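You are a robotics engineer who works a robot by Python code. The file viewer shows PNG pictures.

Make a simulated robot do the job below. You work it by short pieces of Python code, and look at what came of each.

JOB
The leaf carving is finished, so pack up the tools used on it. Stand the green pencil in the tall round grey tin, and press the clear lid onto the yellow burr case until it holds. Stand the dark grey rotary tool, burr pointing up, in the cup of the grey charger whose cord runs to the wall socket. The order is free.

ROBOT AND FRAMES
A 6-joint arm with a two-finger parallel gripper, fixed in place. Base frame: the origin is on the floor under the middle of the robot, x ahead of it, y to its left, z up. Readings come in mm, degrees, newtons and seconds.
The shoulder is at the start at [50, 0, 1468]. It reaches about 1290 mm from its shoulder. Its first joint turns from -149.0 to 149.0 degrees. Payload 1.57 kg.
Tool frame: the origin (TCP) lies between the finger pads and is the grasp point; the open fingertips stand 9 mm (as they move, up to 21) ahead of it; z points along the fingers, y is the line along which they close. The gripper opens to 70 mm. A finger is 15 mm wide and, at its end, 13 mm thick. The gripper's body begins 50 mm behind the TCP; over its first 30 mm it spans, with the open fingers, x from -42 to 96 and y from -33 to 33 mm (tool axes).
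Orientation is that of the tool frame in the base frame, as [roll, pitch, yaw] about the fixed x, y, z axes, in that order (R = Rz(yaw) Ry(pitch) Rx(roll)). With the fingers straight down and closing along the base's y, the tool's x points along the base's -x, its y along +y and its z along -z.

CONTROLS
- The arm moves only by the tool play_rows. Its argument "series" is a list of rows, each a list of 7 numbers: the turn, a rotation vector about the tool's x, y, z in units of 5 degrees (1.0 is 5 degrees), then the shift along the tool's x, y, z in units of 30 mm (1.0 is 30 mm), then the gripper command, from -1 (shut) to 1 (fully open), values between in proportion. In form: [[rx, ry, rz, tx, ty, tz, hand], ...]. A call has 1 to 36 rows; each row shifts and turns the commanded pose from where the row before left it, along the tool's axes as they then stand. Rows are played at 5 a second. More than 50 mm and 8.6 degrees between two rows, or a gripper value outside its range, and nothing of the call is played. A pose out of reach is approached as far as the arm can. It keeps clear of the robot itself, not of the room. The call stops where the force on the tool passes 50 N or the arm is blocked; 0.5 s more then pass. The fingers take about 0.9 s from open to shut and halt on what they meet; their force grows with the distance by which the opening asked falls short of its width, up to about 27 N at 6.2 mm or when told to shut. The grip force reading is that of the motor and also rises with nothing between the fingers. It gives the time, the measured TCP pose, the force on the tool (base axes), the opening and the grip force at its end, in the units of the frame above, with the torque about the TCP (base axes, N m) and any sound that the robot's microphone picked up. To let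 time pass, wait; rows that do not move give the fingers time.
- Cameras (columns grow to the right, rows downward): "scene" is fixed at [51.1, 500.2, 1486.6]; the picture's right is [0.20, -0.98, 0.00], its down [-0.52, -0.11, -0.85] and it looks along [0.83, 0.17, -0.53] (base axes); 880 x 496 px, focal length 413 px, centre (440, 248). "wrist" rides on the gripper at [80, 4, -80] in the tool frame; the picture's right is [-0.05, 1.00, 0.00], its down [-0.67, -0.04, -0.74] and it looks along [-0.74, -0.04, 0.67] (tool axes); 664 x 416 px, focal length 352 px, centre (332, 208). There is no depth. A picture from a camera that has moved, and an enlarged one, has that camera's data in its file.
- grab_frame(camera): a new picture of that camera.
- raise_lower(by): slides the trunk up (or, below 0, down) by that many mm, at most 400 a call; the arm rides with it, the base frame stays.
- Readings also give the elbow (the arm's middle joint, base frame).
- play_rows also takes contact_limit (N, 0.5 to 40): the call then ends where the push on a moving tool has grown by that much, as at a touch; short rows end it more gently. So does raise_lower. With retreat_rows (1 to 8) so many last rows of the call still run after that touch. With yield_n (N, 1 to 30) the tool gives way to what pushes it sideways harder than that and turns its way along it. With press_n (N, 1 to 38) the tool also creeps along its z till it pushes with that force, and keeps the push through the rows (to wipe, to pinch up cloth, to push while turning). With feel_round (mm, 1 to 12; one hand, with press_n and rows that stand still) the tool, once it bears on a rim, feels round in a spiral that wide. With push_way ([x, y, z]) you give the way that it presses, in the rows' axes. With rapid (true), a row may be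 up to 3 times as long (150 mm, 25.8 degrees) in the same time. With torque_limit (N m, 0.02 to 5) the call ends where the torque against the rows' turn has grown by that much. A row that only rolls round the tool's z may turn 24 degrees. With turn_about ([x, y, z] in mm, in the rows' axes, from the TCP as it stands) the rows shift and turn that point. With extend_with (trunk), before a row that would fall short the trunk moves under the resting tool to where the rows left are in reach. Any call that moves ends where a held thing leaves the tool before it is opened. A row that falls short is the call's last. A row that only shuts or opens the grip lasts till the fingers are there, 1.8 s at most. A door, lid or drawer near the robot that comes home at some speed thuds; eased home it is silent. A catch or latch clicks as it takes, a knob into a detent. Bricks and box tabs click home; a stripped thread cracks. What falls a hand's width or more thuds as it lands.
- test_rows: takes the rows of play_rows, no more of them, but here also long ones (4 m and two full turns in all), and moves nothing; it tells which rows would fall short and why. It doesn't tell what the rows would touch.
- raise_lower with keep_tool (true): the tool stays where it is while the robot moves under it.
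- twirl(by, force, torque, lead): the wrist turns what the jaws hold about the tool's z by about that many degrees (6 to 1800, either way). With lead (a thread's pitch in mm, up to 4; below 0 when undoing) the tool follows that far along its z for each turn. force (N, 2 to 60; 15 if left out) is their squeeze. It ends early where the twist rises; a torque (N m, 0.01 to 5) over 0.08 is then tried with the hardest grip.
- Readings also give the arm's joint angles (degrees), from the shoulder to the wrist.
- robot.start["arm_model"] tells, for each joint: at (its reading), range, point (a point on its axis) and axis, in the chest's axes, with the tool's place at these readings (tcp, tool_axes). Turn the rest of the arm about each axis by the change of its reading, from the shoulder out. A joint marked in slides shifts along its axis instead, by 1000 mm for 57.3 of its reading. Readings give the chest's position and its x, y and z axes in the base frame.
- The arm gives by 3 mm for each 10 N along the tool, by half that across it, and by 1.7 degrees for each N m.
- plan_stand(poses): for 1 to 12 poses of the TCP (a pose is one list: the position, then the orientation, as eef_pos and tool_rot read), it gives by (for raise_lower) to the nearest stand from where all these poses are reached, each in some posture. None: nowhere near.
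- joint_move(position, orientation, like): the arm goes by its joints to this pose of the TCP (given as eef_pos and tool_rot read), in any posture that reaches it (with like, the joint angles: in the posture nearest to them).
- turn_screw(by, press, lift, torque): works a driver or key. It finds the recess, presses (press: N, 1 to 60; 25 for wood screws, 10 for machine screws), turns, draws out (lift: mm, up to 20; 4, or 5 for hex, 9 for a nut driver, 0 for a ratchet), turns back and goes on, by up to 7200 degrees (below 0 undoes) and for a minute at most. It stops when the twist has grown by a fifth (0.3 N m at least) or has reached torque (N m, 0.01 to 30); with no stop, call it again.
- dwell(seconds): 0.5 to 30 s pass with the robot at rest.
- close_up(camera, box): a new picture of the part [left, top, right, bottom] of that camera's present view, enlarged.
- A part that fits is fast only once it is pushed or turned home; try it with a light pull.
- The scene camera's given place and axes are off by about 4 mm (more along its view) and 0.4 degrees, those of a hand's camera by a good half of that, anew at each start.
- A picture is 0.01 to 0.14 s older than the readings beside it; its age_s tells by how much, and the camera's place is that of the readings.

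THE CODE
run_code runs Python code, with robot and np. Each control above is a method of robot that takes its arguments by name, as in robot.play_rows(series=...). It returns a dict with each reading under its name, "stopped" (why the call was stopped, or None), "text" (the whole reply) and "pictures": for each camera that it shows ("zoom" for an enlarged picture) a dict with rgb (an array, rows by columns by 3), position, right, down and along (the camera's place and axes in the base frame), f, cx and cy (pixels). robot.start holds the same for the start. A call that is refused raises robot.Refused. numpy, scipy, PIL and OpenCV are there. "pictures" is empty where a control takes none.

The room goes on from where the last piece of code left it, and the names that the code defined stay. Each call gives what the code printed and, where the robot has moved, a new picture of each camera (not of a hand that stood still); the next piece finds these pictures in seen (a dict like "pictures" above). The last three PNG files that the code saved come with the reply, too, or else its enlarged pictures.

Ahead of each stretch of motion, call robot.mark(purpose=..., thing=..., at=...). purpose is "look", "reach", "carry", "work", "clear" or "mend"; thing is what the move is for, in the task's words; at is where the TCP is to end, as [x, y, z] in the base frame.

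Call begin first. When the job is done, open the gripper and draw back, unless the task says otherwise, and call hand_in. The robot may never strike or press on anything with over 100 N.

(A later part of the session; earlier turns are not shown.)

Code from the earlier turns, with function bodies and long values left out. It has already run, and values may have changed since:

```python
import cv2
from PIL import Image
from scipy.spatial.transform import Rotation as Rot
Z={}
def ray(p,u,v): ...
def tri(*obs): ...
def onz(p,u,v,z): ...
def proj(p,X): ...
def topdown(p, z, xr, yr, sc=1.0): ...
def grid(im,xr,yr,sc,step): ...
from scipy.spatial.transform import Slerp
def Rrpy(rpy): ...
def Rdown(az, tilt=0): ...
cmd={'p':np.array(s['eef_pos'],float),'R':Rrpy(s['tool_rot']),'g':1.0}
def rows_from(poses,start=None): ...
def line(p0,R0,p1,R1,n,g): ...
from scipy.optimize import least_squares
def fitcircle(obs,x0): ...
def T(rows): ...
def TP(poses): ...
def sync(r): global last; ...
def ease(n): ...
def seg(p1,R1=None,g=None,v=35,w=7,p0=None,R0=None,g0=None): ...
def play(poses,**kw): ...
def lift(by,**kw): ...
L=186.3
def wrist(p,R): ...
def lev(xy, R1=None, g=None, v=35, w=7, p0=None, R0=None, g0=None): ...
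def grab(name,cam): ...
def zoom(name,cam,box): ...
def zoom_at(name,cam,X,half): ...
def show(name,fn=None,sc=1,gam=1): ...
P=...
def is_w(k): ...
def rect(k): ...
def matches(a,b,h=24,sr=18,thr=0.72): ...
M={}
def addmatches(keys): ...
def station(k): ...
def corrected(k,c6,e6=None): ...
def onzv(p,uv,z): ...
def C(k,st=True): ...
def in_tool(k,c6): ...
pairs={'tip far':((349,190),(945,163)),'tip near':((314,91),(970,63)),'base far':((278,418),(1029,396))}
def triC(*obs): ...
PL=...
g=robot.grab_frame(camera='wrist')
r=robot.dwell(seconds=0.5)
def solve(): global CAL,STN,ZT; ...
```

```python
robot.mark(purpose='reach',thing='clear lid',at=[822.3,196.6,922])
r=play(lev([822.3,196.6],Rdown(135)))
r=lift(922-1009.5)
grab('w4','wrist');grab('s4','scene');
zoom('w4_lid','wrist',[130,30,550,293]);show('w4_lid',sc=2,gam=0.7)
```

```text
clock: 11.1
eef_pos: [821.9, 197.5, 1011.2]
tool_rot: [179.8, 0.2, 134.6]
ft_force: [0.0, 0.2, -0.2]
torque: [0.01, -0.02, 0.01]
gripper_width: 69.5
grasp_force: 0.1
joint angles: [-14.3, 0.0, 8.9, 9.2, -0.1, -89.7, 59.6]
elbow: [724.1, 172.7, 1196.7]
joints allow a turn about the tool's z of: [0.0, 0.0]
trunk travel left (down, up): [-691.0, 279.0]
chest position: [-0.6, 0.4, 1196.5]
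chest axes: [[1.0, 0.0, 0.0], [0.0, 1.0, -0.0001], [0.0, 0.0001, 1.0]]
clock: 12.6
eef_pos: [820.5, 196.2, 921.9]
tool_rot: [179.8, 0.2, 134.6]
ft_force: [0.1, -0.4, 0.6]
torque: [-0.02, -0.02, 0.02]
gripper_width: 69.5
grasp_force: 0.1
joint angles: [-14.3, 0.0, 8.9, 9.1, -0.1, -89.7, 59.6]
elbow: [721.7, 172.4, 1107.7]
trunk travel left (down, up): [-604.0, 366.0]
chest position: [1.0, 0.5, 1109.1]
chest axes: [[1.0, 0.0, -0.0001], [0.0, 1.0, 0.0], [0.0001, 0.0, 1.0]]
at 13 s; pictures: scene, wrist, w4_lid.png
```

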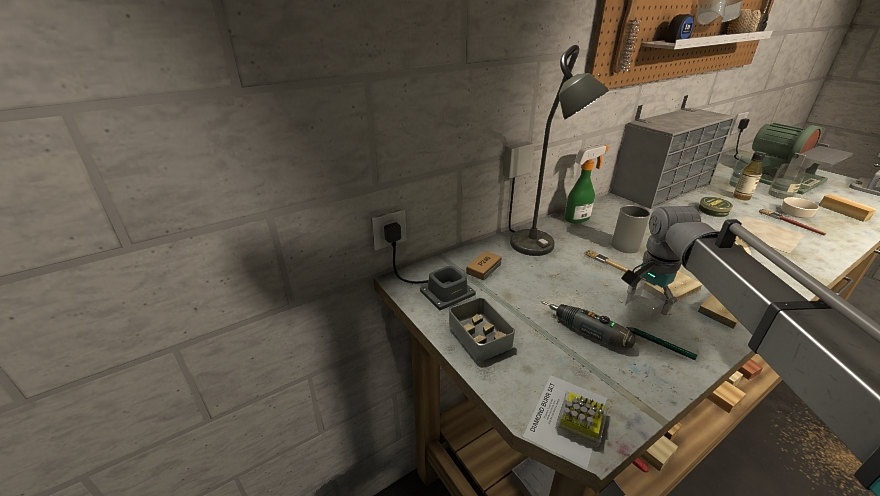

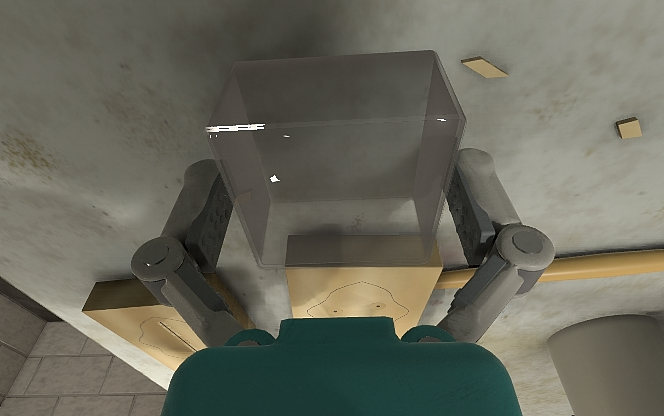

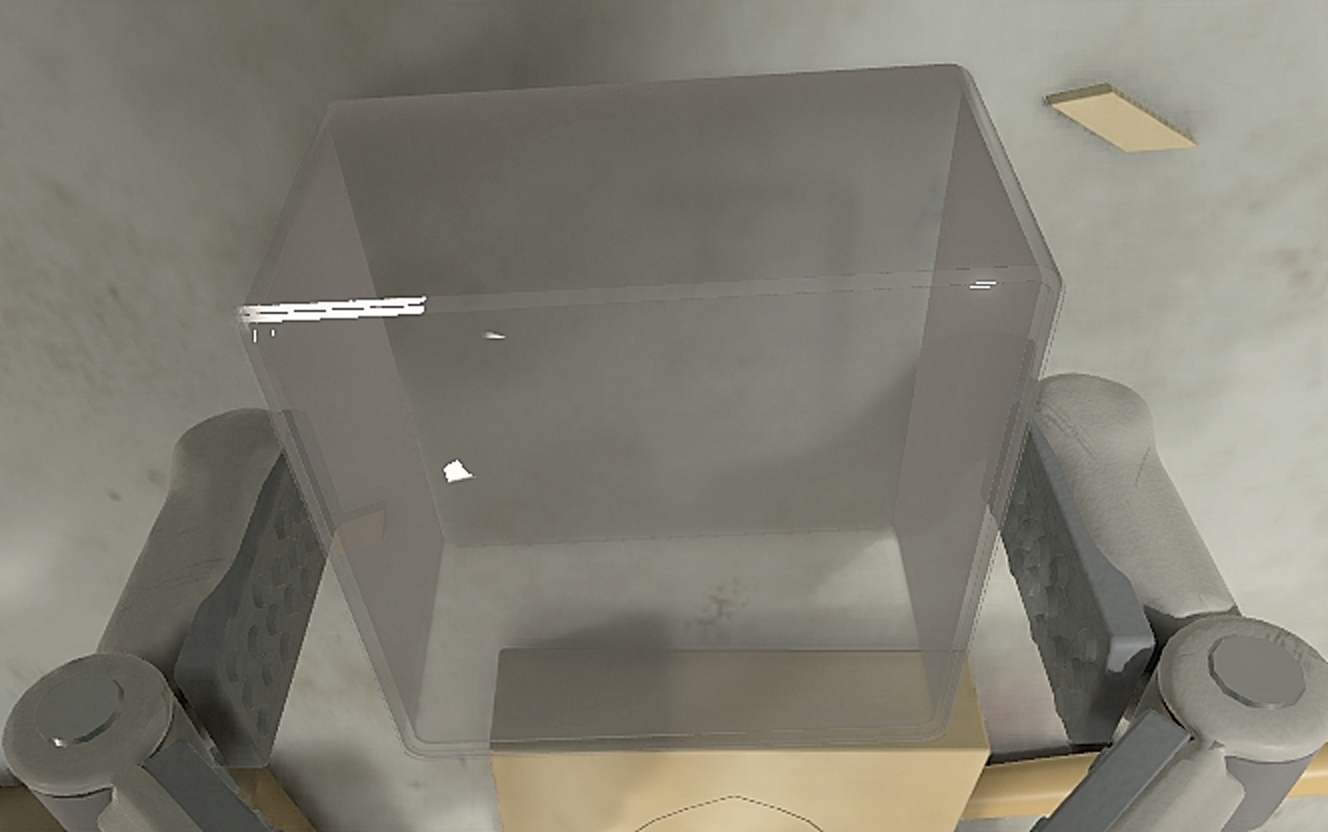

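```python
def grip(g,n=1):
    r=robot.play_rows(series=[[0,0,0,0,0,0,float(x)] for x in (g if isinstance(g,(list,tuple)) else [g]*n)])
    cmd['g']=g[-1] if isinstance(g,(list,tuple)) else g;sync(r);print(r['text']);return r
def gw(w): return w/35-1
CAMT=np.array([79.8,4.0,-79.7])
CAMR=np.c_[[-0.0536,0.9986,-0.0005],np.cross([-0.7435,-0.0396,0.6675],[-0.0536,0.9986,-0.0005]),[-0.7435,-0.0396,0.6675]]
U,_,Vt=np.linalg.svd(CAMR);CAMR=U@Vt
def toolcam(k):
    q=dict(Z[k]);q['position']=CAMT+CAMR@CAL[6:9]
    q['right'],q['down'],q['along']=(CAMR@Rot.from_rotvec(CAL[9:12],degrees=True).as_matrix()).T
    return q
def tcp_from_cam(k):
    p=Z[k];A=np.c_[p['right'],p['down'],p['along']];R=Rot.from_matrix(A@CAMR.T)
    return p['position']-R.apply(CAMT),R
print(tcp_from_cam('w4')[0])
print([onz(C('w4_lid'),u/2,v/2,ZT) for u,v in [(325,101),(968,62),(897,528),(444,547)]])
r=grip([gw(62),gw(56),gw(48),-1])
grab('w5','wrist')
zoom('w5_lid','wrist',[130,30,550,293]);show('w5_lid',sc=2,gam=0.7)
```

```text
[820.9 197.5 922.3]
[array([778.4, 198.3, 896.7]), array([821. , 240.9, 896.7]), array([865.6, 197. , 896.7]), array([822.2, 153.6, 896.7])]
clock: 14.0
eef_pos: [820.6, 196.2, 922.3]
tool_rot: [179.8, 0.2, 134.6]
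ft_force: [1.0, -0.6, 6.0]
mean force: [0.3, -0.04, 2.3]
torque: [-0.01, 0.05, 0.02]
gripper_width: 61.6
grasp_force: 25.8
joint angles: [-14.3, 0.0, 8.9, 9.2, -0.1, -89.7, 59.6]
elbow: [723.4, 172.4, 1107.0]
joints allow a turn about the tool's z of: [110.0, -230.0]
trunk travel left (down, up): [-604.0, 366.0]
chest position: [0.6, 0.5, 1109.2]
chest axes: [[1.0, 0.0, 0.0003], [0.0, 1.0, 0.0001], [-0.0003, -0.0001, 1.0]]
at 14 s; pictures: scene, wrist, w5_lid.png
```

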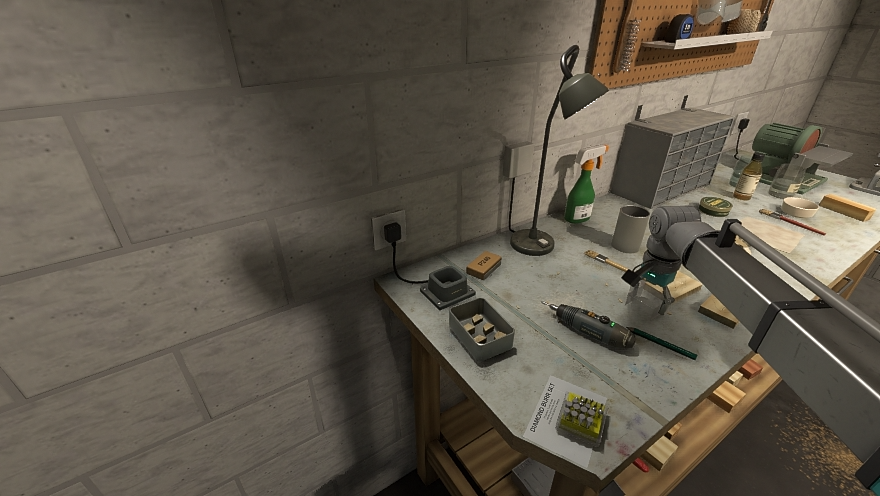

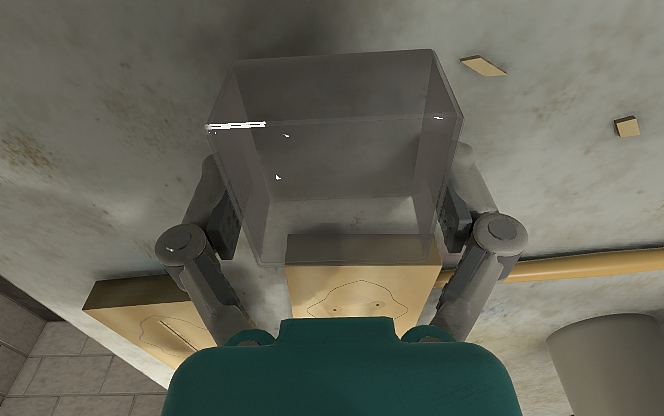

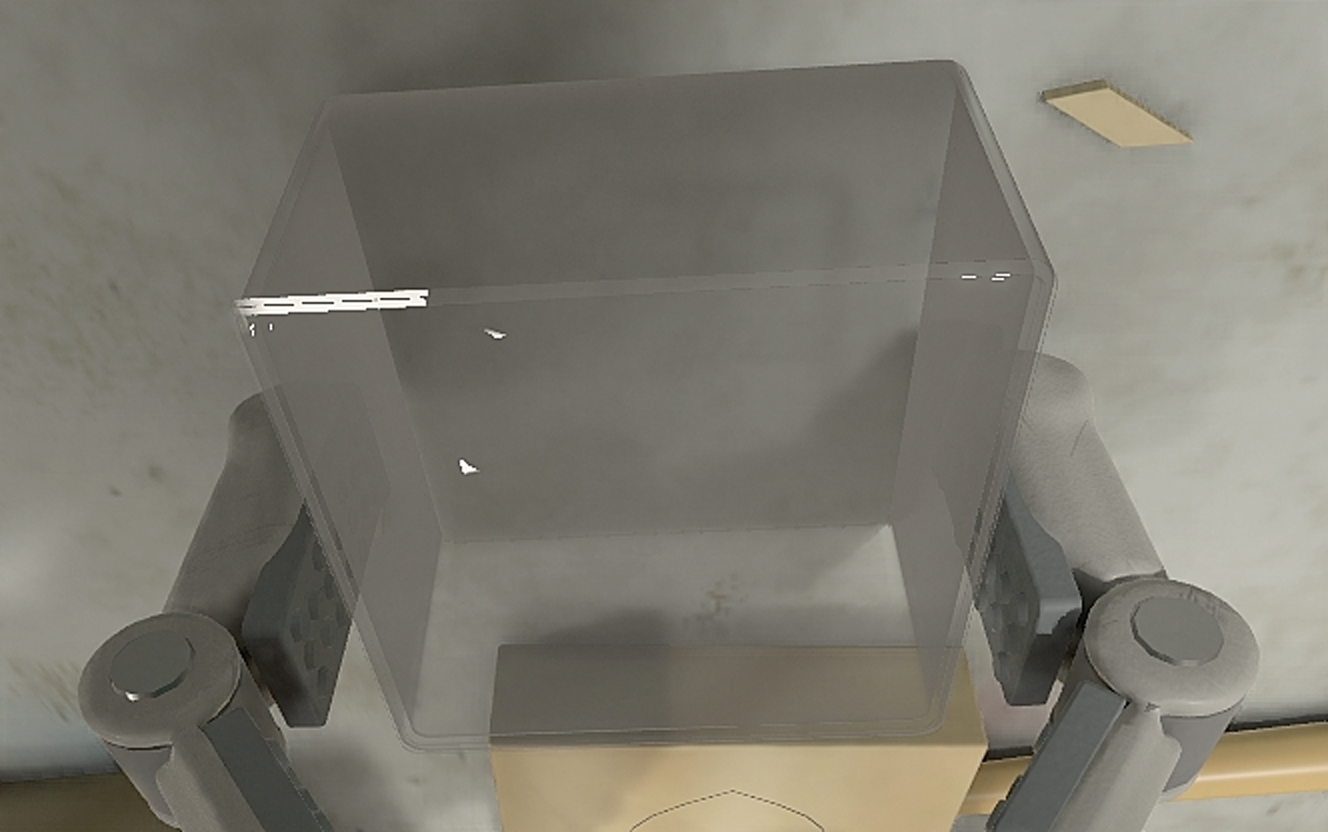

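```python
robot.mark(purpose='carry',thing='clear lid',at=[502.5,360,940])
r=lift(66)
ps=lev([502.2,360.0],Rdown(163.5),v=35)
r=play(ps)
grab('w6','wrist');grab('s6','scene')
print(tcp_from_cam('w6')[0])
zoom('w6_lid','wrist',[110,0,570,288]);show('w6_lid',sc=2,gam=0.7)
zoom_at('s6_case','scene',[502,360,940],80);show('s6_case',gam=0.7)
```

```text
clock: 15.3
eef_pos: [822.0, 196.0, 988.6]
tool_rot: [179.8, 0.2, 134.6]
ft_force: [-0.2, -0.8, -0.7]
torque: [-0.04, 0.0, 0.01]
gripper_width: 61.6
grasp_force: 26.1
joint angles: [-14.3, 0.0, 8.9, 9.2, -0.1, -89.7, 59.6]
elbow: [724.7, 172.4, 1172.6]
trunk travel left (down, up): [-670.0, 300.0]
chest position: [0.9, -0.3, 1174.5]
chest axes: [[1.0, 0.0, -0.0003], [0.0, 1.0, -0.0001], [0.0003, 0.0001, 1.0]]
clock: 18.5
eef_pos: [501.1, 359.2, 990.1]
tool_rot: [-179.8, 0.3, 163.5]
ft_force: [0.1, 0.3, -0.1]
torque: [0.01, -0.03, 0.01]
gripper_width: 61.6
grasp_force: 26.1
joint angles: [-38.7, 0.0, 2.7, 2.9, -0.3, -90.0, 55.2]
elbow: [421.5, 297.1, 1175.5]
joints allow a turn about the tool's z of: [110.0, -220.0]
trunk travel left (down, up): [-670.0, 300.0]
chest position: [0.6, -0.3, 1174.5]
chest axes: [[1.0, 0.0, 0.0], [0.0, 1.0, -0.0001], [0.0, 0.0001, 1.0]]
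[502.1 360.  988.9]
at 19 s; pictures: scene, wrist, w6_lid.png, s6_case.png
```

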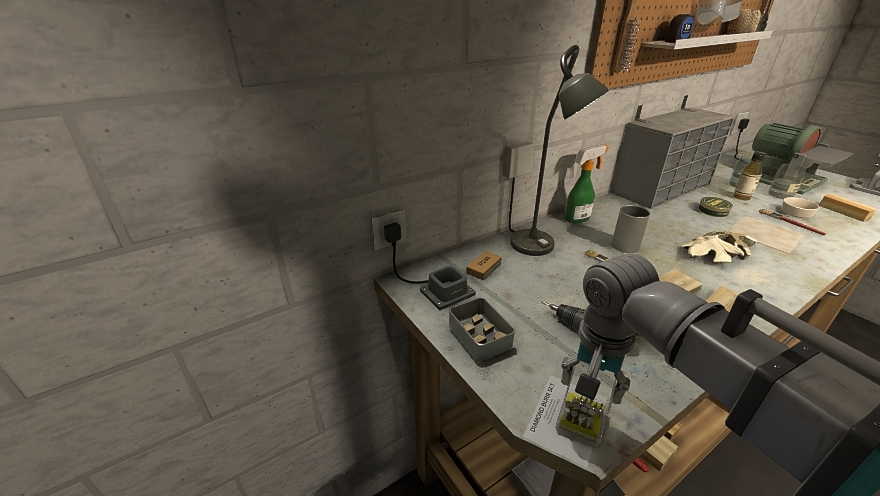

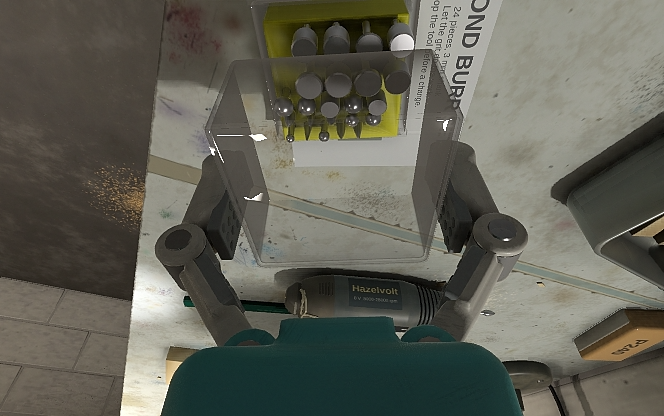

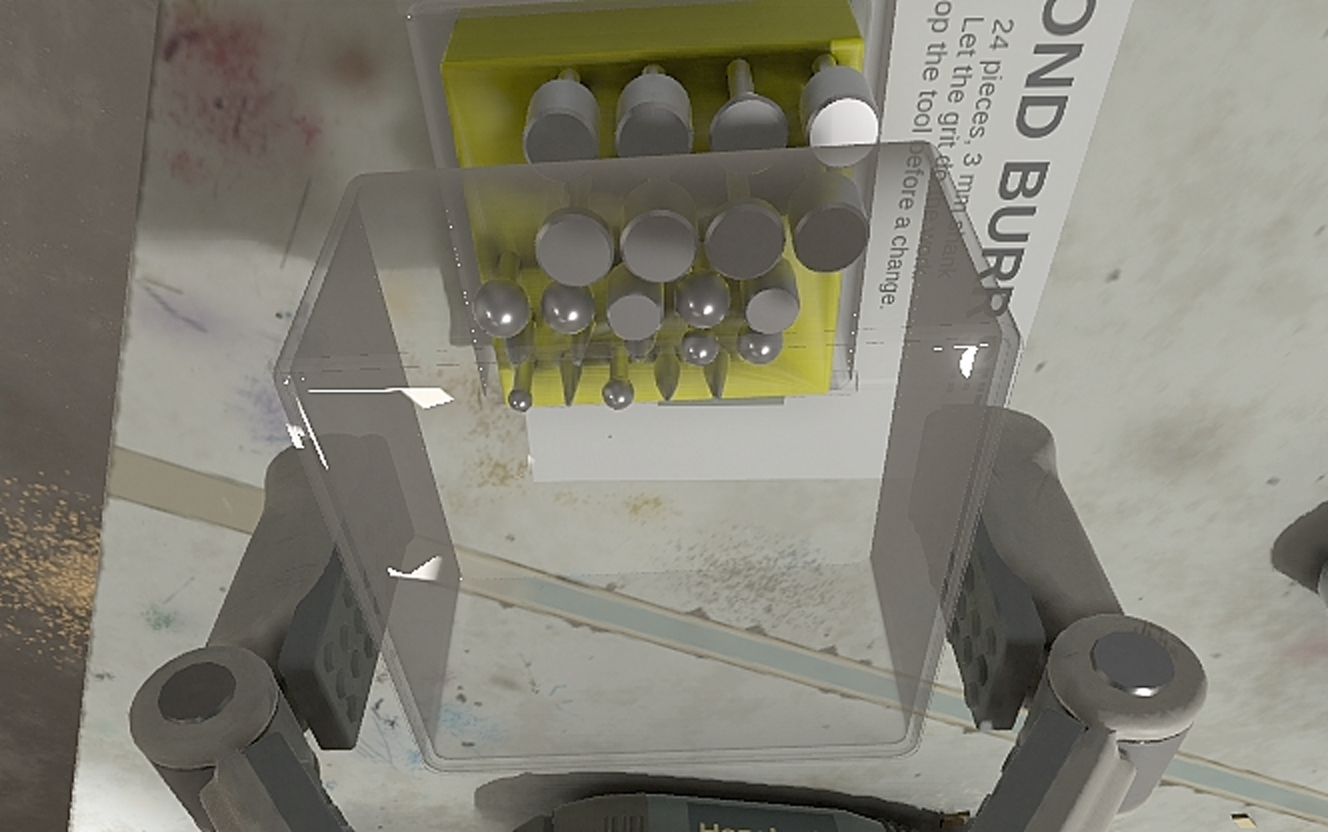

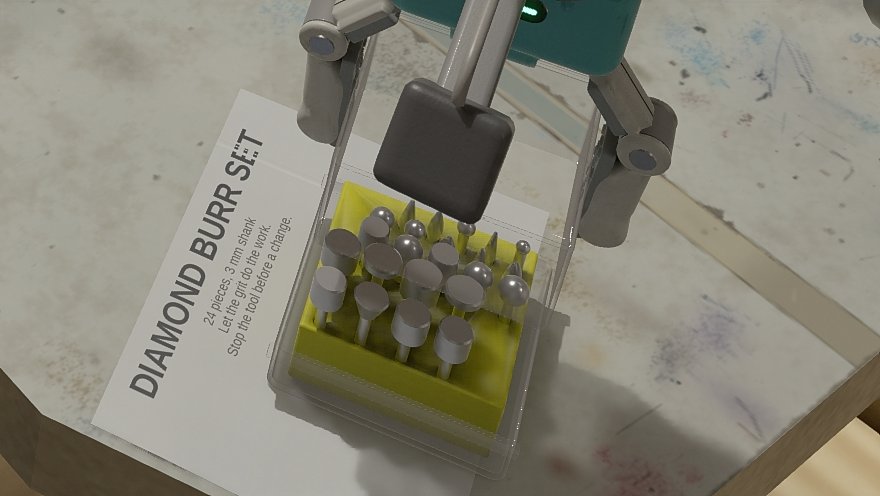

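```python
def quad(c,name):
    c=np.array(c);e=np.roll(c,-1,0)-c
    with np.printoptions(precision=2): print(name,c.mean(0),np.linalg.norm(e,axis=1),np.degrees(np.arctan2(e[:,1],e[:,0])))
    return c.mean(0)
q=toolcam('w6_lid')
lb=[onz(q,u/2,v/2,25.8) for u,v in [(351,175),(940,140),(874,557),(455,578)]];print(np.array(lb));quad(lb,'lid bottom (tool)')
for zt in (-7,-8,-9):
    lt=[onz(q,u/2,v/2,zt) for u,v in [(272,369),(1025,333),(915,757),(428,776)]];quad(lt,'lid top (tool)')
yc=[(441,64),(863,40),(828,395),(504,408)]
cw=C('w6_lid')
for z in (921,922,923): quad([onz(cw,u/2,v/2,z) for u,v in yc],'yellow')
t6,R6=tcp_from_cam('w6');print(t6,R6.as_euler('xyz',degrees=True))
quad(t6+R6.apply(lb),'lid world')
print(triC(('w6_lid',441/2,64/2),*P['y_nearright']),triC(('w6_lid',863/2,40/2),*P['y_nearleft']),triC(('w6_lid',828/2,395/2),*P['y_farleft']))
```

```text
[[ 30.8 -30.1  25.8]
 [ 31.1  30.4  25.8]
 [-29.3  30.7  25.8]
 [-30.4 -31.   25.8]]
lid bottom (tool) [ 0.54  0.01 25.8 ] [60.56 60.38 61.7  61.18] [ 89.7  179.74 -91.03   0.81]
lid top (tool) [-1.17  0.15 -7.  ] [61.68 61.65 62.   62.62] [ 89.91 179.91 -91.     0.2 ]
lid top (tool) [-0.06  0.19 -8.  ] [60.81 60.78 61.13 61.74] [ 89.91 179.91 -91.     0.2 ]
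lid top (tool) [ 1.06  0.23 -9.  ] [59.94 59.9  60.25 60.85] [ 89.91 179.91 -91.     0.2 ]
yellow [505.28 359.67 921.  ] [56.55 57.76 57.11 57.66] [  73.53  -16.36 -106.57  163.08]
yellow [504.75 359.84 922.  ] [56.16 57.37 56.72 57.27] [  73.53  -16.36 -106.57  163.08]
yellow [504.22 360.02 923.  ] [55.77 56.97 56.32 56.87] [  73.53  -16.36 -106.57  163.08]
[502.1 360.  988.9] [-179.7    0.3  163.5]
lid world [501.64 359.99 963.11] [60.56 60.38 61.7  61.18] [  73.82  -16.22 -105.44  162.72]
(array([468.6, 340.5, 920.7]), array([1.1, 0.1, 1.1])) (array([484.6, 394.7, 920.6]), array([1.2, 0.4, 0.8])) (array([538.5, 378.7, 921.8]), array([1.5, 1. , 0.6]))
at 19 s; pictures: none, as the robot has not moved
```

```python
def register(k_list,refs,st):
    # pose of one wrist station from table texture, other cameras fixed
    mm=[(a,b,matches(a,b)) for a in refs for b in k_list];mm=[m for m in mm if len(m[2])]
    Xs=[onzv(C(a),m[:,0],ZT) for a,b,m in mm]
    def f(x,raw=False):
        e=np.concatenate([(onzv(corrected(b,CAL[6:12],x),m[:,1],ZT)-X)[:,:2] for (a,b,m),X in zip(mm,Xs)])
        if raw: return e
        n=np.linalg.norm(e,axis=1,keepdims=True)+1e-9
        return np.r_[(e/n*np.sqrt(np.log1p((n/0.3)**2))).ravel(),x/[.8,.8,.8,.1,.1,.1]]
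    x0=np.zeros(6);x0[:2]=-np.median(f(x0,True),axis=0)
    r=least_squares(f,x0);EX[st]=r.x
    with np.printoptions(precision=2): print(st,r.x,len(f(r.x,True)),np.median(np.linalg.norm(f(r.x,True),axis=1)))
EX={}
def C(k,st=True):
    if not is_w(k): return corrected(k,CAL[:6])
    if st and station(k) in STN:
        i=STN.index(station(k));return corrected(k,CAL[6:12],CAL[13+6*i:19+6*i])
    if st and station(k) in EX: return corrected(k,CAL[6:12],EX[station(k)])
    return corrected(k,CAL[6:12])
def true_tcp(k):
    p=C(k);q=toolcam(k)
    R=Rot.from_matrix(np.c_[p['right'],p['down'],p['along']]@np.c_[q['right'],q['down'],q['along']].T)
    return p['position']-R.apply(q['position']),R
register(['w6','w6_lid'],['s_case','s3_q1','s3_q4','w2','w1','w_case'],'w6')
t6,R6=true_tcp('w6');print(t6,R6.as_euler('xyz',degrees=True))
cw=C('w6_lid')
for z in (921,922): quad([onz(cw,u/2,v/2,z) for u,v in yc],'yellow')
quad(t6+R6.apply(lb),'lid world')
print(triC(('w6_lid',441/2,64/2),*P['y_nearright']),triC(('w6_lid',863/2,40/2),*P['y_nearleft']),triC(('w6_lid',828/2,395/2),*P['y_farleft']))
```

```text
w6 [-1.73 -0.36 -1.39  0.03 -0.03 -0.06] 283 0.11410702798724696
[500.3 359.6 987.5] [-179.8    0.3  163.5]
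yellow [502.85 359.58 921.  ] [56.01 57.23 56.57 57.11] [  73.46  -16.42 -106.66  163.01]
yellow [502.32 359.76 922.  ] [55.62 56.83 56.18 56.72] [  73.46  -16.42 -106.66  163.01]
lid world [499.93 359.65 961.73] [60.56 60.38 61.7  61.18] [  73.76  -16.28 -105.5   162.66]
(array([467.2, 341.1, 922. ]), array([0.1, 0.4, 0.3])) (array([483.4, 394.7, 921.4]), array([0.1, 0.1, 0.1])) (array([538.3, 378.5, 920.9]), array([0.1, 0.3, 0.2]))
at 19 s; pictures: none, as the robot has not moved
```

```python
def nudge(dxy,R1=None,g=None):
    return play(lev(cmd['p'][:2]+np.array(dxy),R1,g))
r=nudge([2.5,0.1])
r=lift(-36,contact_limit=4)
grab('w7','wrist');zoom('w7_lid','wrist',[110,0,570,288]);show('w7_lid',sc=2,gam=0.7)
register(['w7','w7_lid'],['s_case','s3_q1','s3_q4','w2','w1','w_case'],'w7')
t7,R7=true_tcp('w7');print(t7,R7.as_euler('xyz',degrees=True));quad(t7+R7.apply(lb),'lid world');
```

```text
clock: 19.2
eef_pos: [503.3, 361.4, 989.0]
tool_rot: [-179.8, 0.3, 163.5]
ft_force: [0.3, 0.3, 0.6]
torque: [0.01, -0.02, 0.0]
gripper_width: 61.6
grasp_force: 25.9
joint angles: [-38.6, 0.0, 2.7, 2.9, -0.3, -90.0, 55.1]
elbow: [422.2, 297.9, 1173.7]
joints allow a turn about the tool's z of: [110.0, -220.0]
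trunk travel left (down, up): [-670.0, 300.0]
chest position: [0.6, -0.3, 1174.5]
chest axes: [[1.0, 0.0, 0.0], [0.0, 1.0, 0.0], [0.0, 0.0, 1.0]]
clock: 21.3
eef_pos: [502.9, 358.3, 966.1]
tool_rot: [-179.8, 0.3, 163.5]
ft_force: [-0.3, 0.6, -0.6]
torque: [0.02, -0.02, -0.01]
gripper_width: 61.6
grasp_force: 26.8
joint angles: [-38.5, 0.0, 2.7, 2.9, -0.3, -90.0, 55.0]
elbow: [421.9, 298.5, 1151.2]
trunk travel left (down, up): [-648.0, 322.0]
chest position: [-0.5, -1.2, 1152.1]
chest axes: [[1.0, 0.0, 0.0001], [0.0, 1.0, 0.0], [-0.0001, 0.0, 1.0]]
stopped: the force on the tool changed by as much as was asked; the commanded pose is now the measured one
w7 [-1.14 -1.81 -1.44  0.    0.05 -0.03] 213 0.10828055887391344
[502.3 359.  965.2] [-179.8    0.3  163.5]
lid world [501.9  359.07 939.44] [60.56 60.38 61.7  61.18] [  73.76  -16.28 -105.5   162.66]
at 21 s; pictures: scene, wrist, w7_lid.png
```

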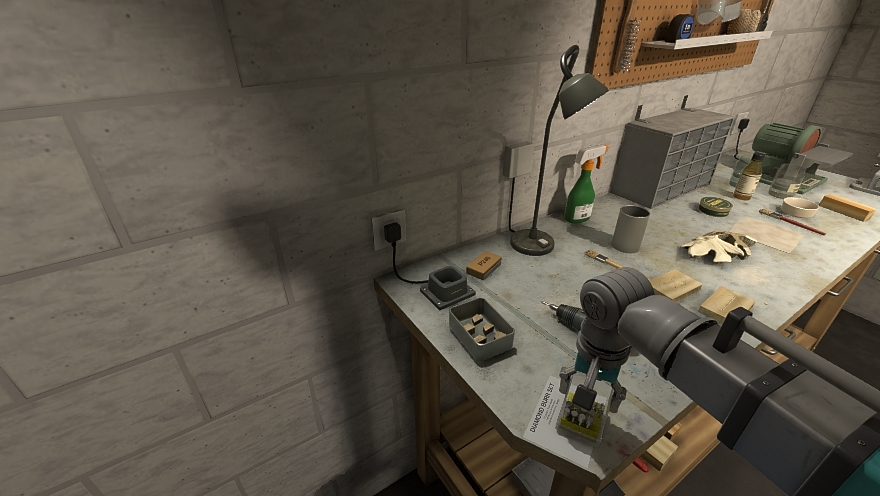

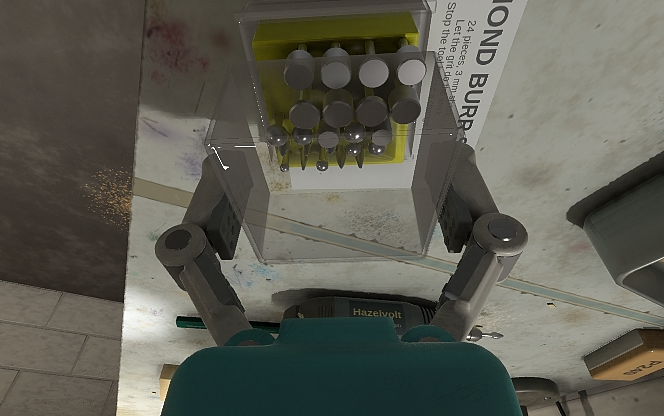

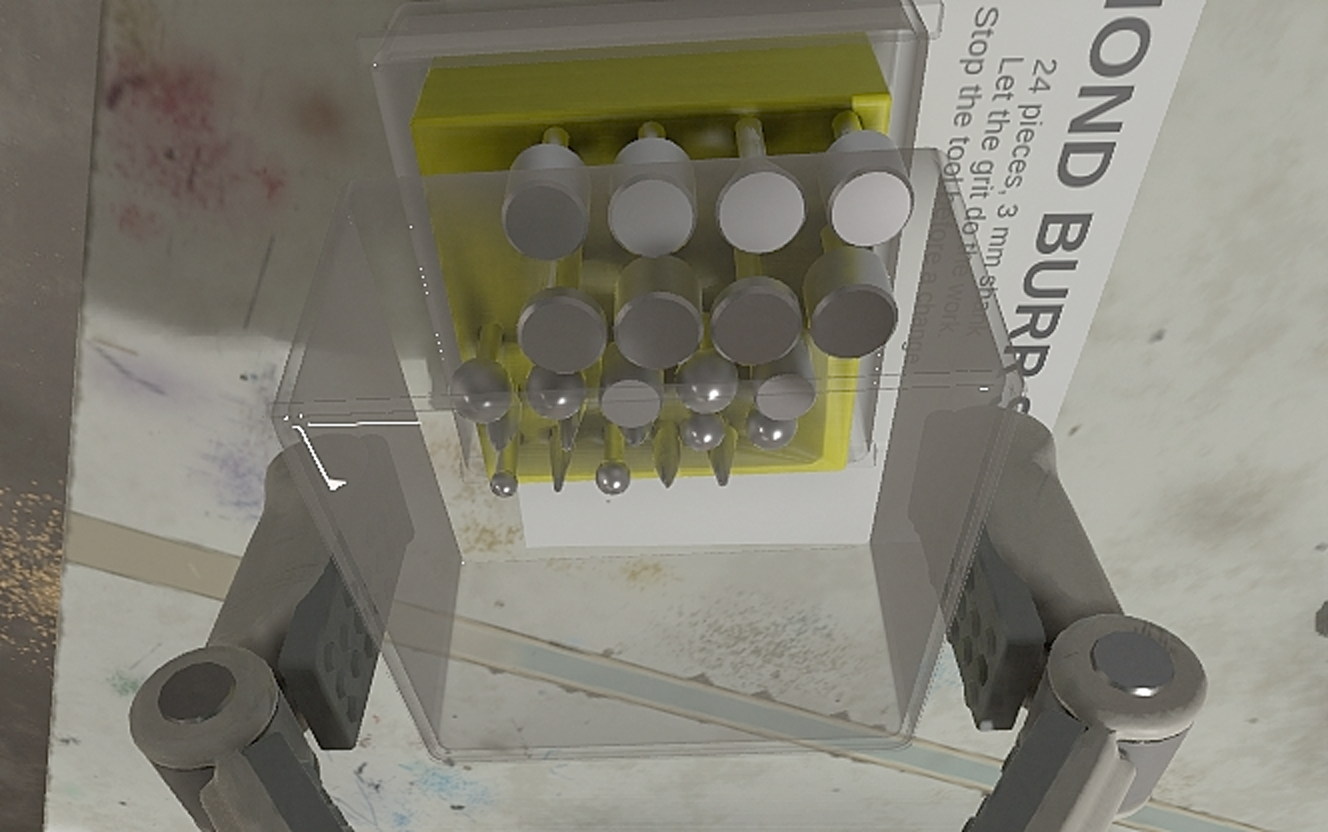

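```python
B=[]
for a,b,c in zip([(443,486),(552,458),(665,430),(783,398)],[(745,428),(648,390),(554,350),(460,315)],[(545,222),(651,217),(761,211),(870,208)]):
    X,e=triC(('w2_case',a[0]/2,a[1]/2),('s2_case',b[0]/1.5,b[1]/1.5),('w7_lid',c[0]/2,c[1]/2));B.append(X)
    print(X,e,Rdown(163.4).inv().apply(X-[502.65,359.7,0]))
print('dia',np.linalg.norm(onz(C('w7_lid'),608/2,214/2,B[1][2])-onz(C('w7_lid'),696/2,212/2,B[1][2])))
quad([onz(C('w7_lid'),u/2,v/2,921.5) for u,v in [(411,121),(893,94),(845,470),(490,485)]],'yellow now')
zoom('w7_a','wrist',[190,30,480,212]);show('w7_a',sc=2,gam=0.6)
zoom('w7_b','wrist',[220,140,460,290]);show('w7_b',sc=2,gam=0.6)
zoom_at('s7_case','scene',[502,360,935],60);show('s7_case',gam=0.6,sc=1.5)
```

```text
[475.1 356.4 941.2] [0.1 0.2 0.2] [  25.5  -11.1 -941.2]
[478.4 367.2 941. ] [0.1 0.3 0.2] [  25.3    0.2 -941. ]
[481.7 378.2 941.3] [0.2 0.2 0.2] [  25.4   11.7 -941.3]
[485.5 388.9 940.3] [0.1 0.2 0. ] [  24.8   23.1 -940.3]
dia 9.267673286337853
yellow now [502.52 359.72 921.5 ] [55.98 56.78 56.03 56.95] [  73.52  -16.67 -106.3   163.29]
at 21 s; pictures: w7_a.png, w7_b.png, s7_case.png
```

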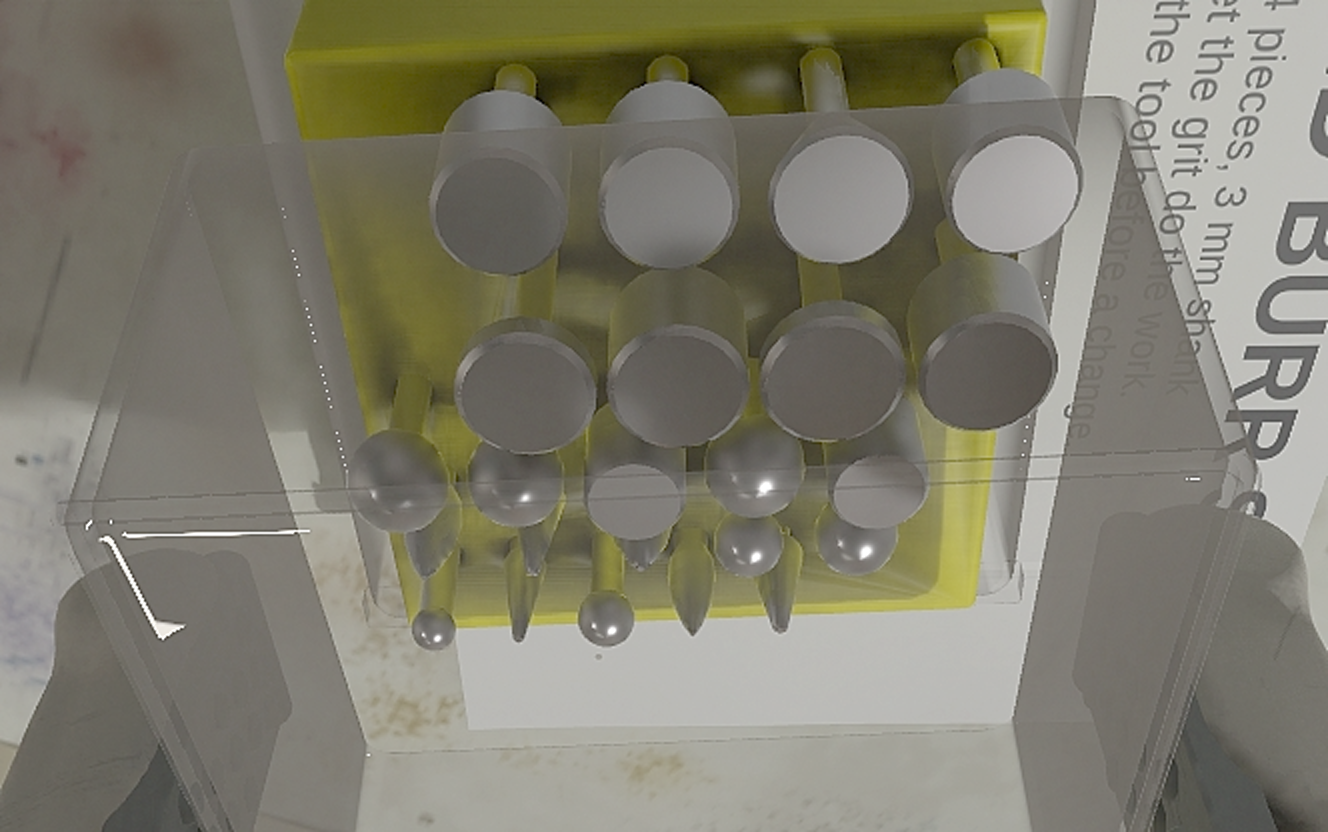

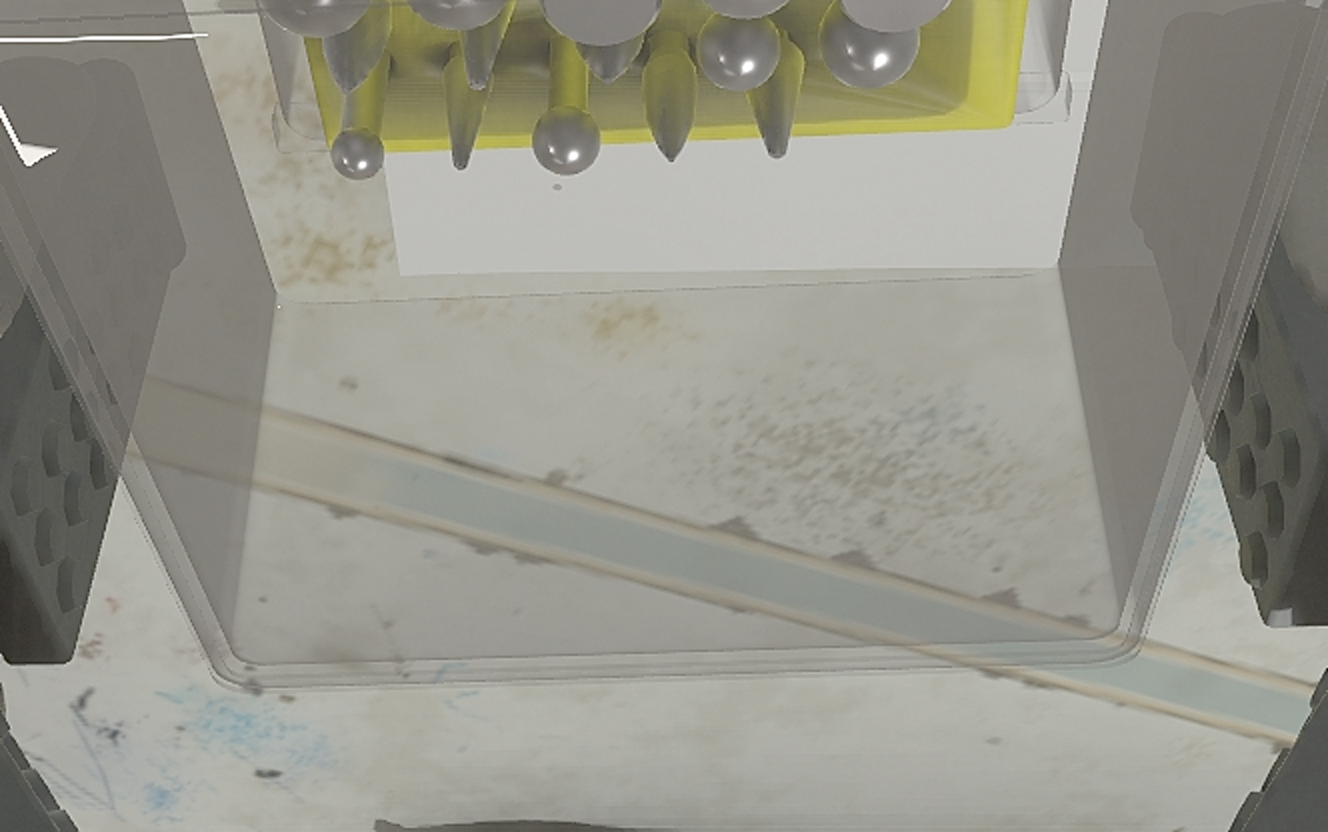

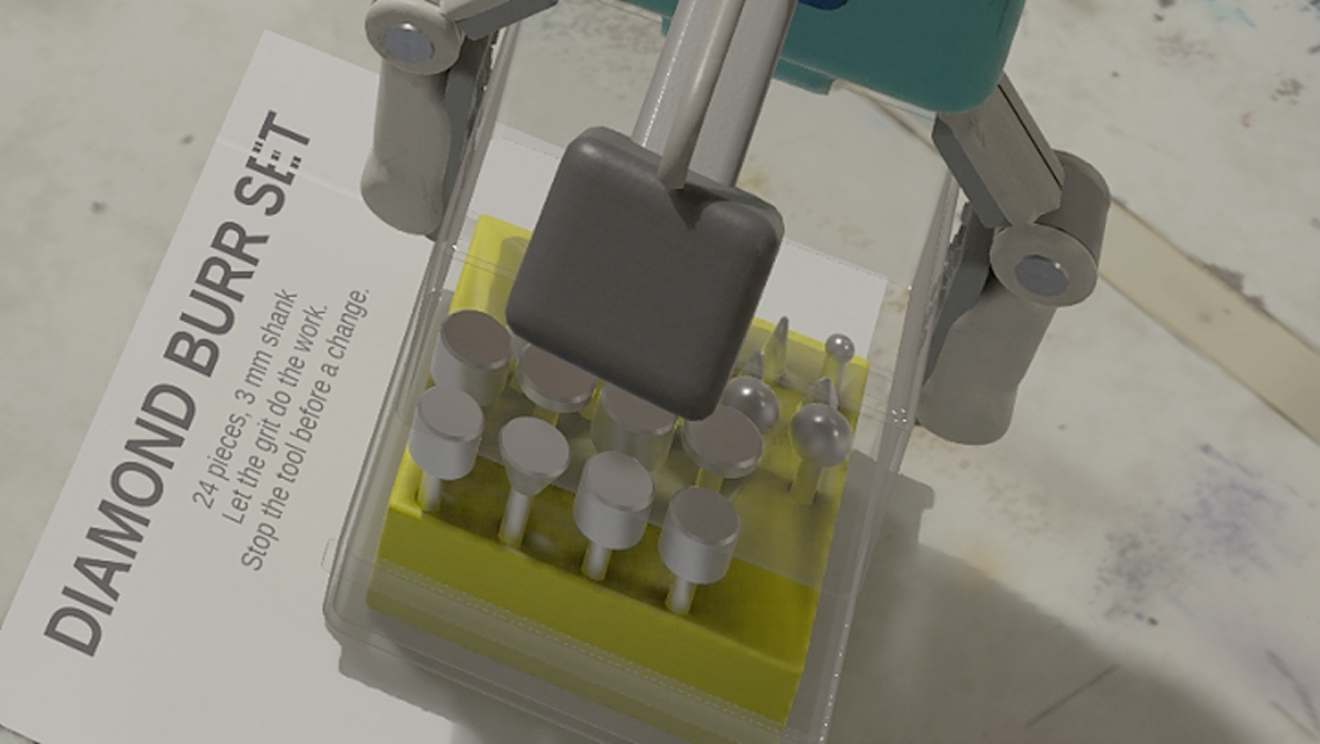

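```python
def plane(k,a,b,sc=2,cam=None):
    q=cam or toolcam(k);o,d1=ray(q,a[0]/sc,a[1]/sc);_,d2=ray(q,b[0]/sc,b[1]/sc);n=np.cross(d1,d2);return o,n/np.linalg.norm(n)
def xat(pl,z):
    o,n=pl;return o[0]-(n[1]*(0-o[1])+n[2]*(z-o[2]))/n[0]
E6=[plane('w6_lid',(360,174),(930,141)),plane('w6_lid',(285,361),(1000,325)),plane('w6_lid',(459,578),(870,561)),plane('w6_lid',(440,773),(905,755))]
E7=[plane('w7_a',(195,150),(1115,96)),plane('w7_a',(60,503),(1250,447)),plane('w7_b',(300,303),(1040,274)),plane('w7_b',(250,688),(1110,663))]
zz=[25.8,-8.3,25.8,-8.3]
model=np.array([[xat(p,z),0,z] for p,z in zip(E6,zz)]);print(model)
def fitlid(E):
    def f(x):
        W=Rot.from_euler('y',x[2],degrees=True).apply(model-[0,0,25.8])+[x[0],0,x[1]]
        return [(w-pl[0])@pl[1] for w,pl in zip(W,E) if pl is not None]
    r=least_squares(f,[0,25.8,0]);return r.x,r.fun
with np.printoptions(precision=2):
    x,res=fitlid(E7);print(x,res)
    W=Rot.from_euler('y',x[2],degrees=True).apply(model-[0,0,25.8])+[x[0],0,x[1]];print(W)
    Rc=Rdown(163.4);cc=np.array([502.55,359.7,0])
    print('in case frame',Rc.inv().apply(t7+R7.apply(W)-cc))
# base rim in case frame
def case_map(k,z,half=42,sc=12):
    a=np.arange(-half,half,1/sc);A,Bb=np.meshgrid(a,a,indexing='ij')
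    Wd=Rc.apply(np.stack([-A,Bb,0*A],-1).reshape(-1,3)).reshape(*A.shape,3)+cc+[0,0,z]
    uv=proj(C(k),Wd).astype(np.float32);im=cv2.remap(Z[k]['rgb'],uv[...,0]-.5,uv[...,1]-.5,cv2.INTER_CUBIC)
    im=(255*(im/255.)**0.6).astype(np.uint8)
    for t in (-35,-33,-31,-29,29,31,33,35):
        i=int((t+half)*sc)
        for j in (250,500,750):
            cv2.line(im,(i,j),(i,j+10),(255,0,0),1);cv2.line(im,(j,i),(j+10,i),(255,0,0),1)
    return im
Image.fromarray(case_map('w2_case',913.5)).save('a.png');Image.fromarray(case_map('s_case',913.5)).save('b.png')
```

```text
[[ 30.9   0.   25.8]
 [ 31.6   0.   -8.3]
 [-30.3   0.   25.8]
 [-29.7   0.   -8.3]]
[ 0.61 25.77  4.76] [ 0.02 -0.01 -0.02  0.02]
[[ 31.44   0.    23.2 ]
 [ 29.22   0.   -10.84]
 [-29.55   0.    28.28]
 [-31.78   0.    -5.75]]
in case frame [[  31.36   -0.82 -941.89]
 [  29.31   -0.71 -975.93]
 [ -29.66   -0.77 -937.1 ]
 [ -31.72   -0.66 -971.15]]
at 21 s; pictures: a.png, b.png
```

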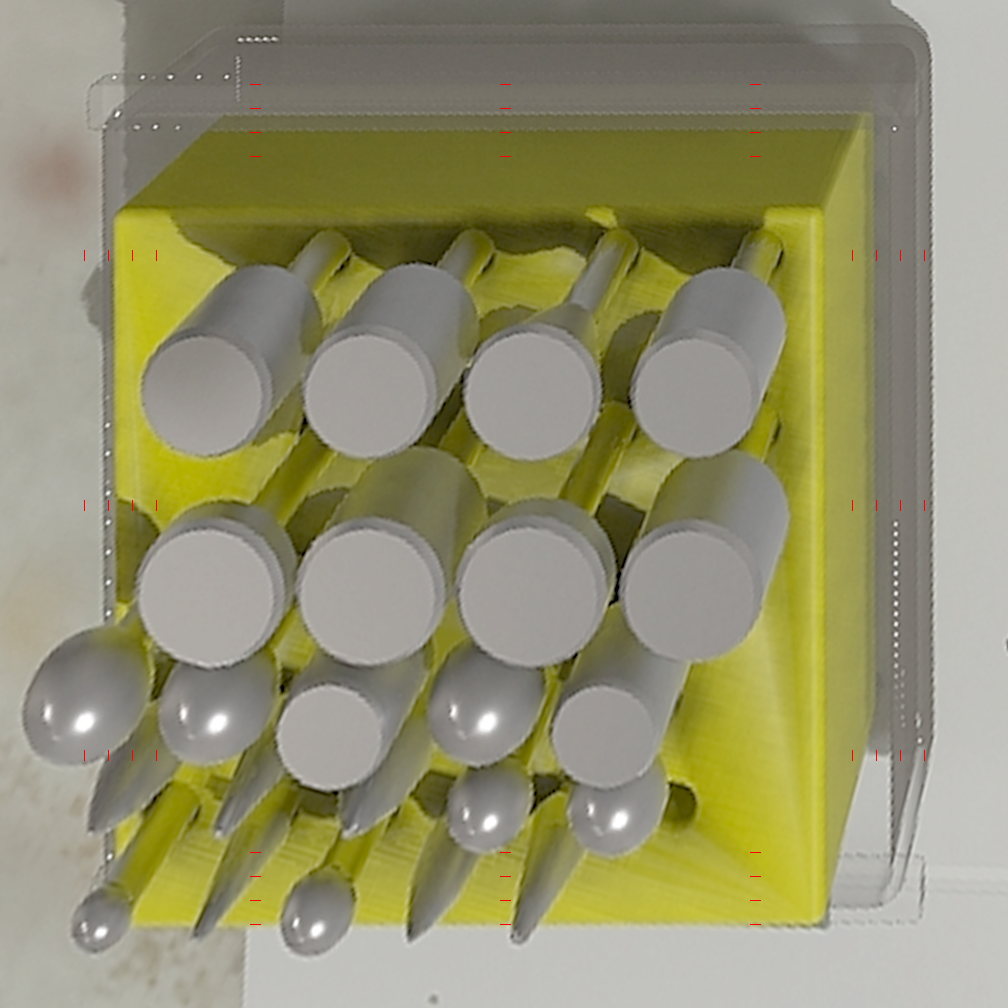

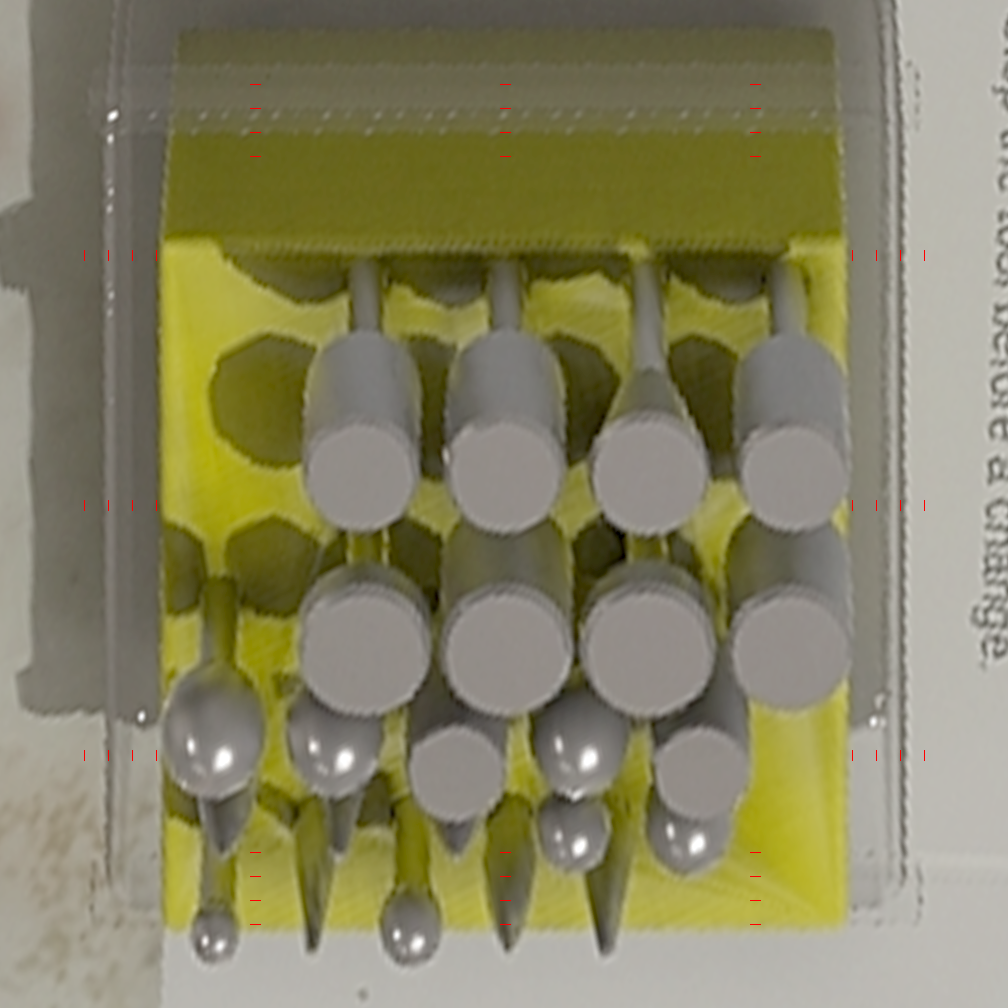

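```python
robot.mark(purpose='mend',thing='clear lid',at=[499,361,951])
def rel_level(targets,t_true,R_true,g=None):
    # targets: list of (xy of TCP, R) in the vision frame; wrist height kept
    h=wrist(t_true,R_true)[2];g=cmd['g'] if g is None else g
    ps=[(np.array([xy[0],xy[1],h+R.apply([0,0,L])[2]]),R,g) for xy,R in targets]
    return rows_from(ps,{'p':t_true,'R':R_true})
def playrows(rows,**kw):
    r=robot.play_rows(series=rows,**kw);cmd['g']=rows[-1][6];sync(r);print(r['text']);return r
lidc=np.array([0.95,0.05,25.75])
Rg=Rc*Rot.from_euler('y',-4.5,degrees=True)
def tcp_for(off,R): return (cc+Rc.apply([off[0],off[1],0])-R.apply(lidc))[:2]
sl=Slerp([0,1],Rot.concatenate([R7,Rg]))
tg=[(tcp_for([2.4,0],sl(a)),sl(a)) for a in (0.1,0.3,0.55,0.8,1)]
rows=rel_level(tg,t7,R7);print(T(rows))
r=playrows(rows)
REFS=['s_case','s3_q1','s3_q4','w2','w1','w_case']
def lidlook(n):
    k=f'w{n}';grab(k,'wrist');zoom(k+'_lid','wrist',[110,0,570,288]);show(k+'_lid',sc=2,gam=0.7)
    register([k,k+'_lid'],REFS,k)
    t,R=true_tcp(k)
    with np.printoptions(precision=2): print('tcp',t,'rot in case',(Rc.inv()*R).as_rotvec(degrees=True),'lid centre in case',Rc.inv().apply(t+R.apply(lidc)-cc))
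    return t,R
t8,R8=lidlook(8)
```

```text
every row is in reach
clock: 22.8
eef_pos: [499.5, 361.9, 967.0]
tool_rot: [179.9, 4.3, 163.4]
ft_force: [0.1, -0.5, -0.2]
torque: [-0.02, -0.02, 0.02]
gripper_width: 61.6
grasp_force: 26.1
joint angles: [-39.9, 0.0, 2.4, 2.7, -3.5, -87.6, 56.5]
elbow: [408.6, 305.0, 1156.0]
joints allow a turn about the tool's z of: [110.0, -220.0]
trunk travel left (down, up): [-648.0, 322.0]
chest position: [1.2, -0.7, 1152.7]
chest axes: [[1.0, 0.0, 0.0], [0.0, 1.0, 0.0], [0.0, 0.0, 1.0]]
w8 [-0.54 -0.36 -0.57  0.01 -0.01 -0.08] 198 0.09215574680121762
tcp [499.52 361.06 965.89] rot in case [-0.03 -4.27 -0.03] lid centre in case [   2.32    0.5  -940.14]
at 23 s; pictures: scene, wrist, w8_lid.png
```

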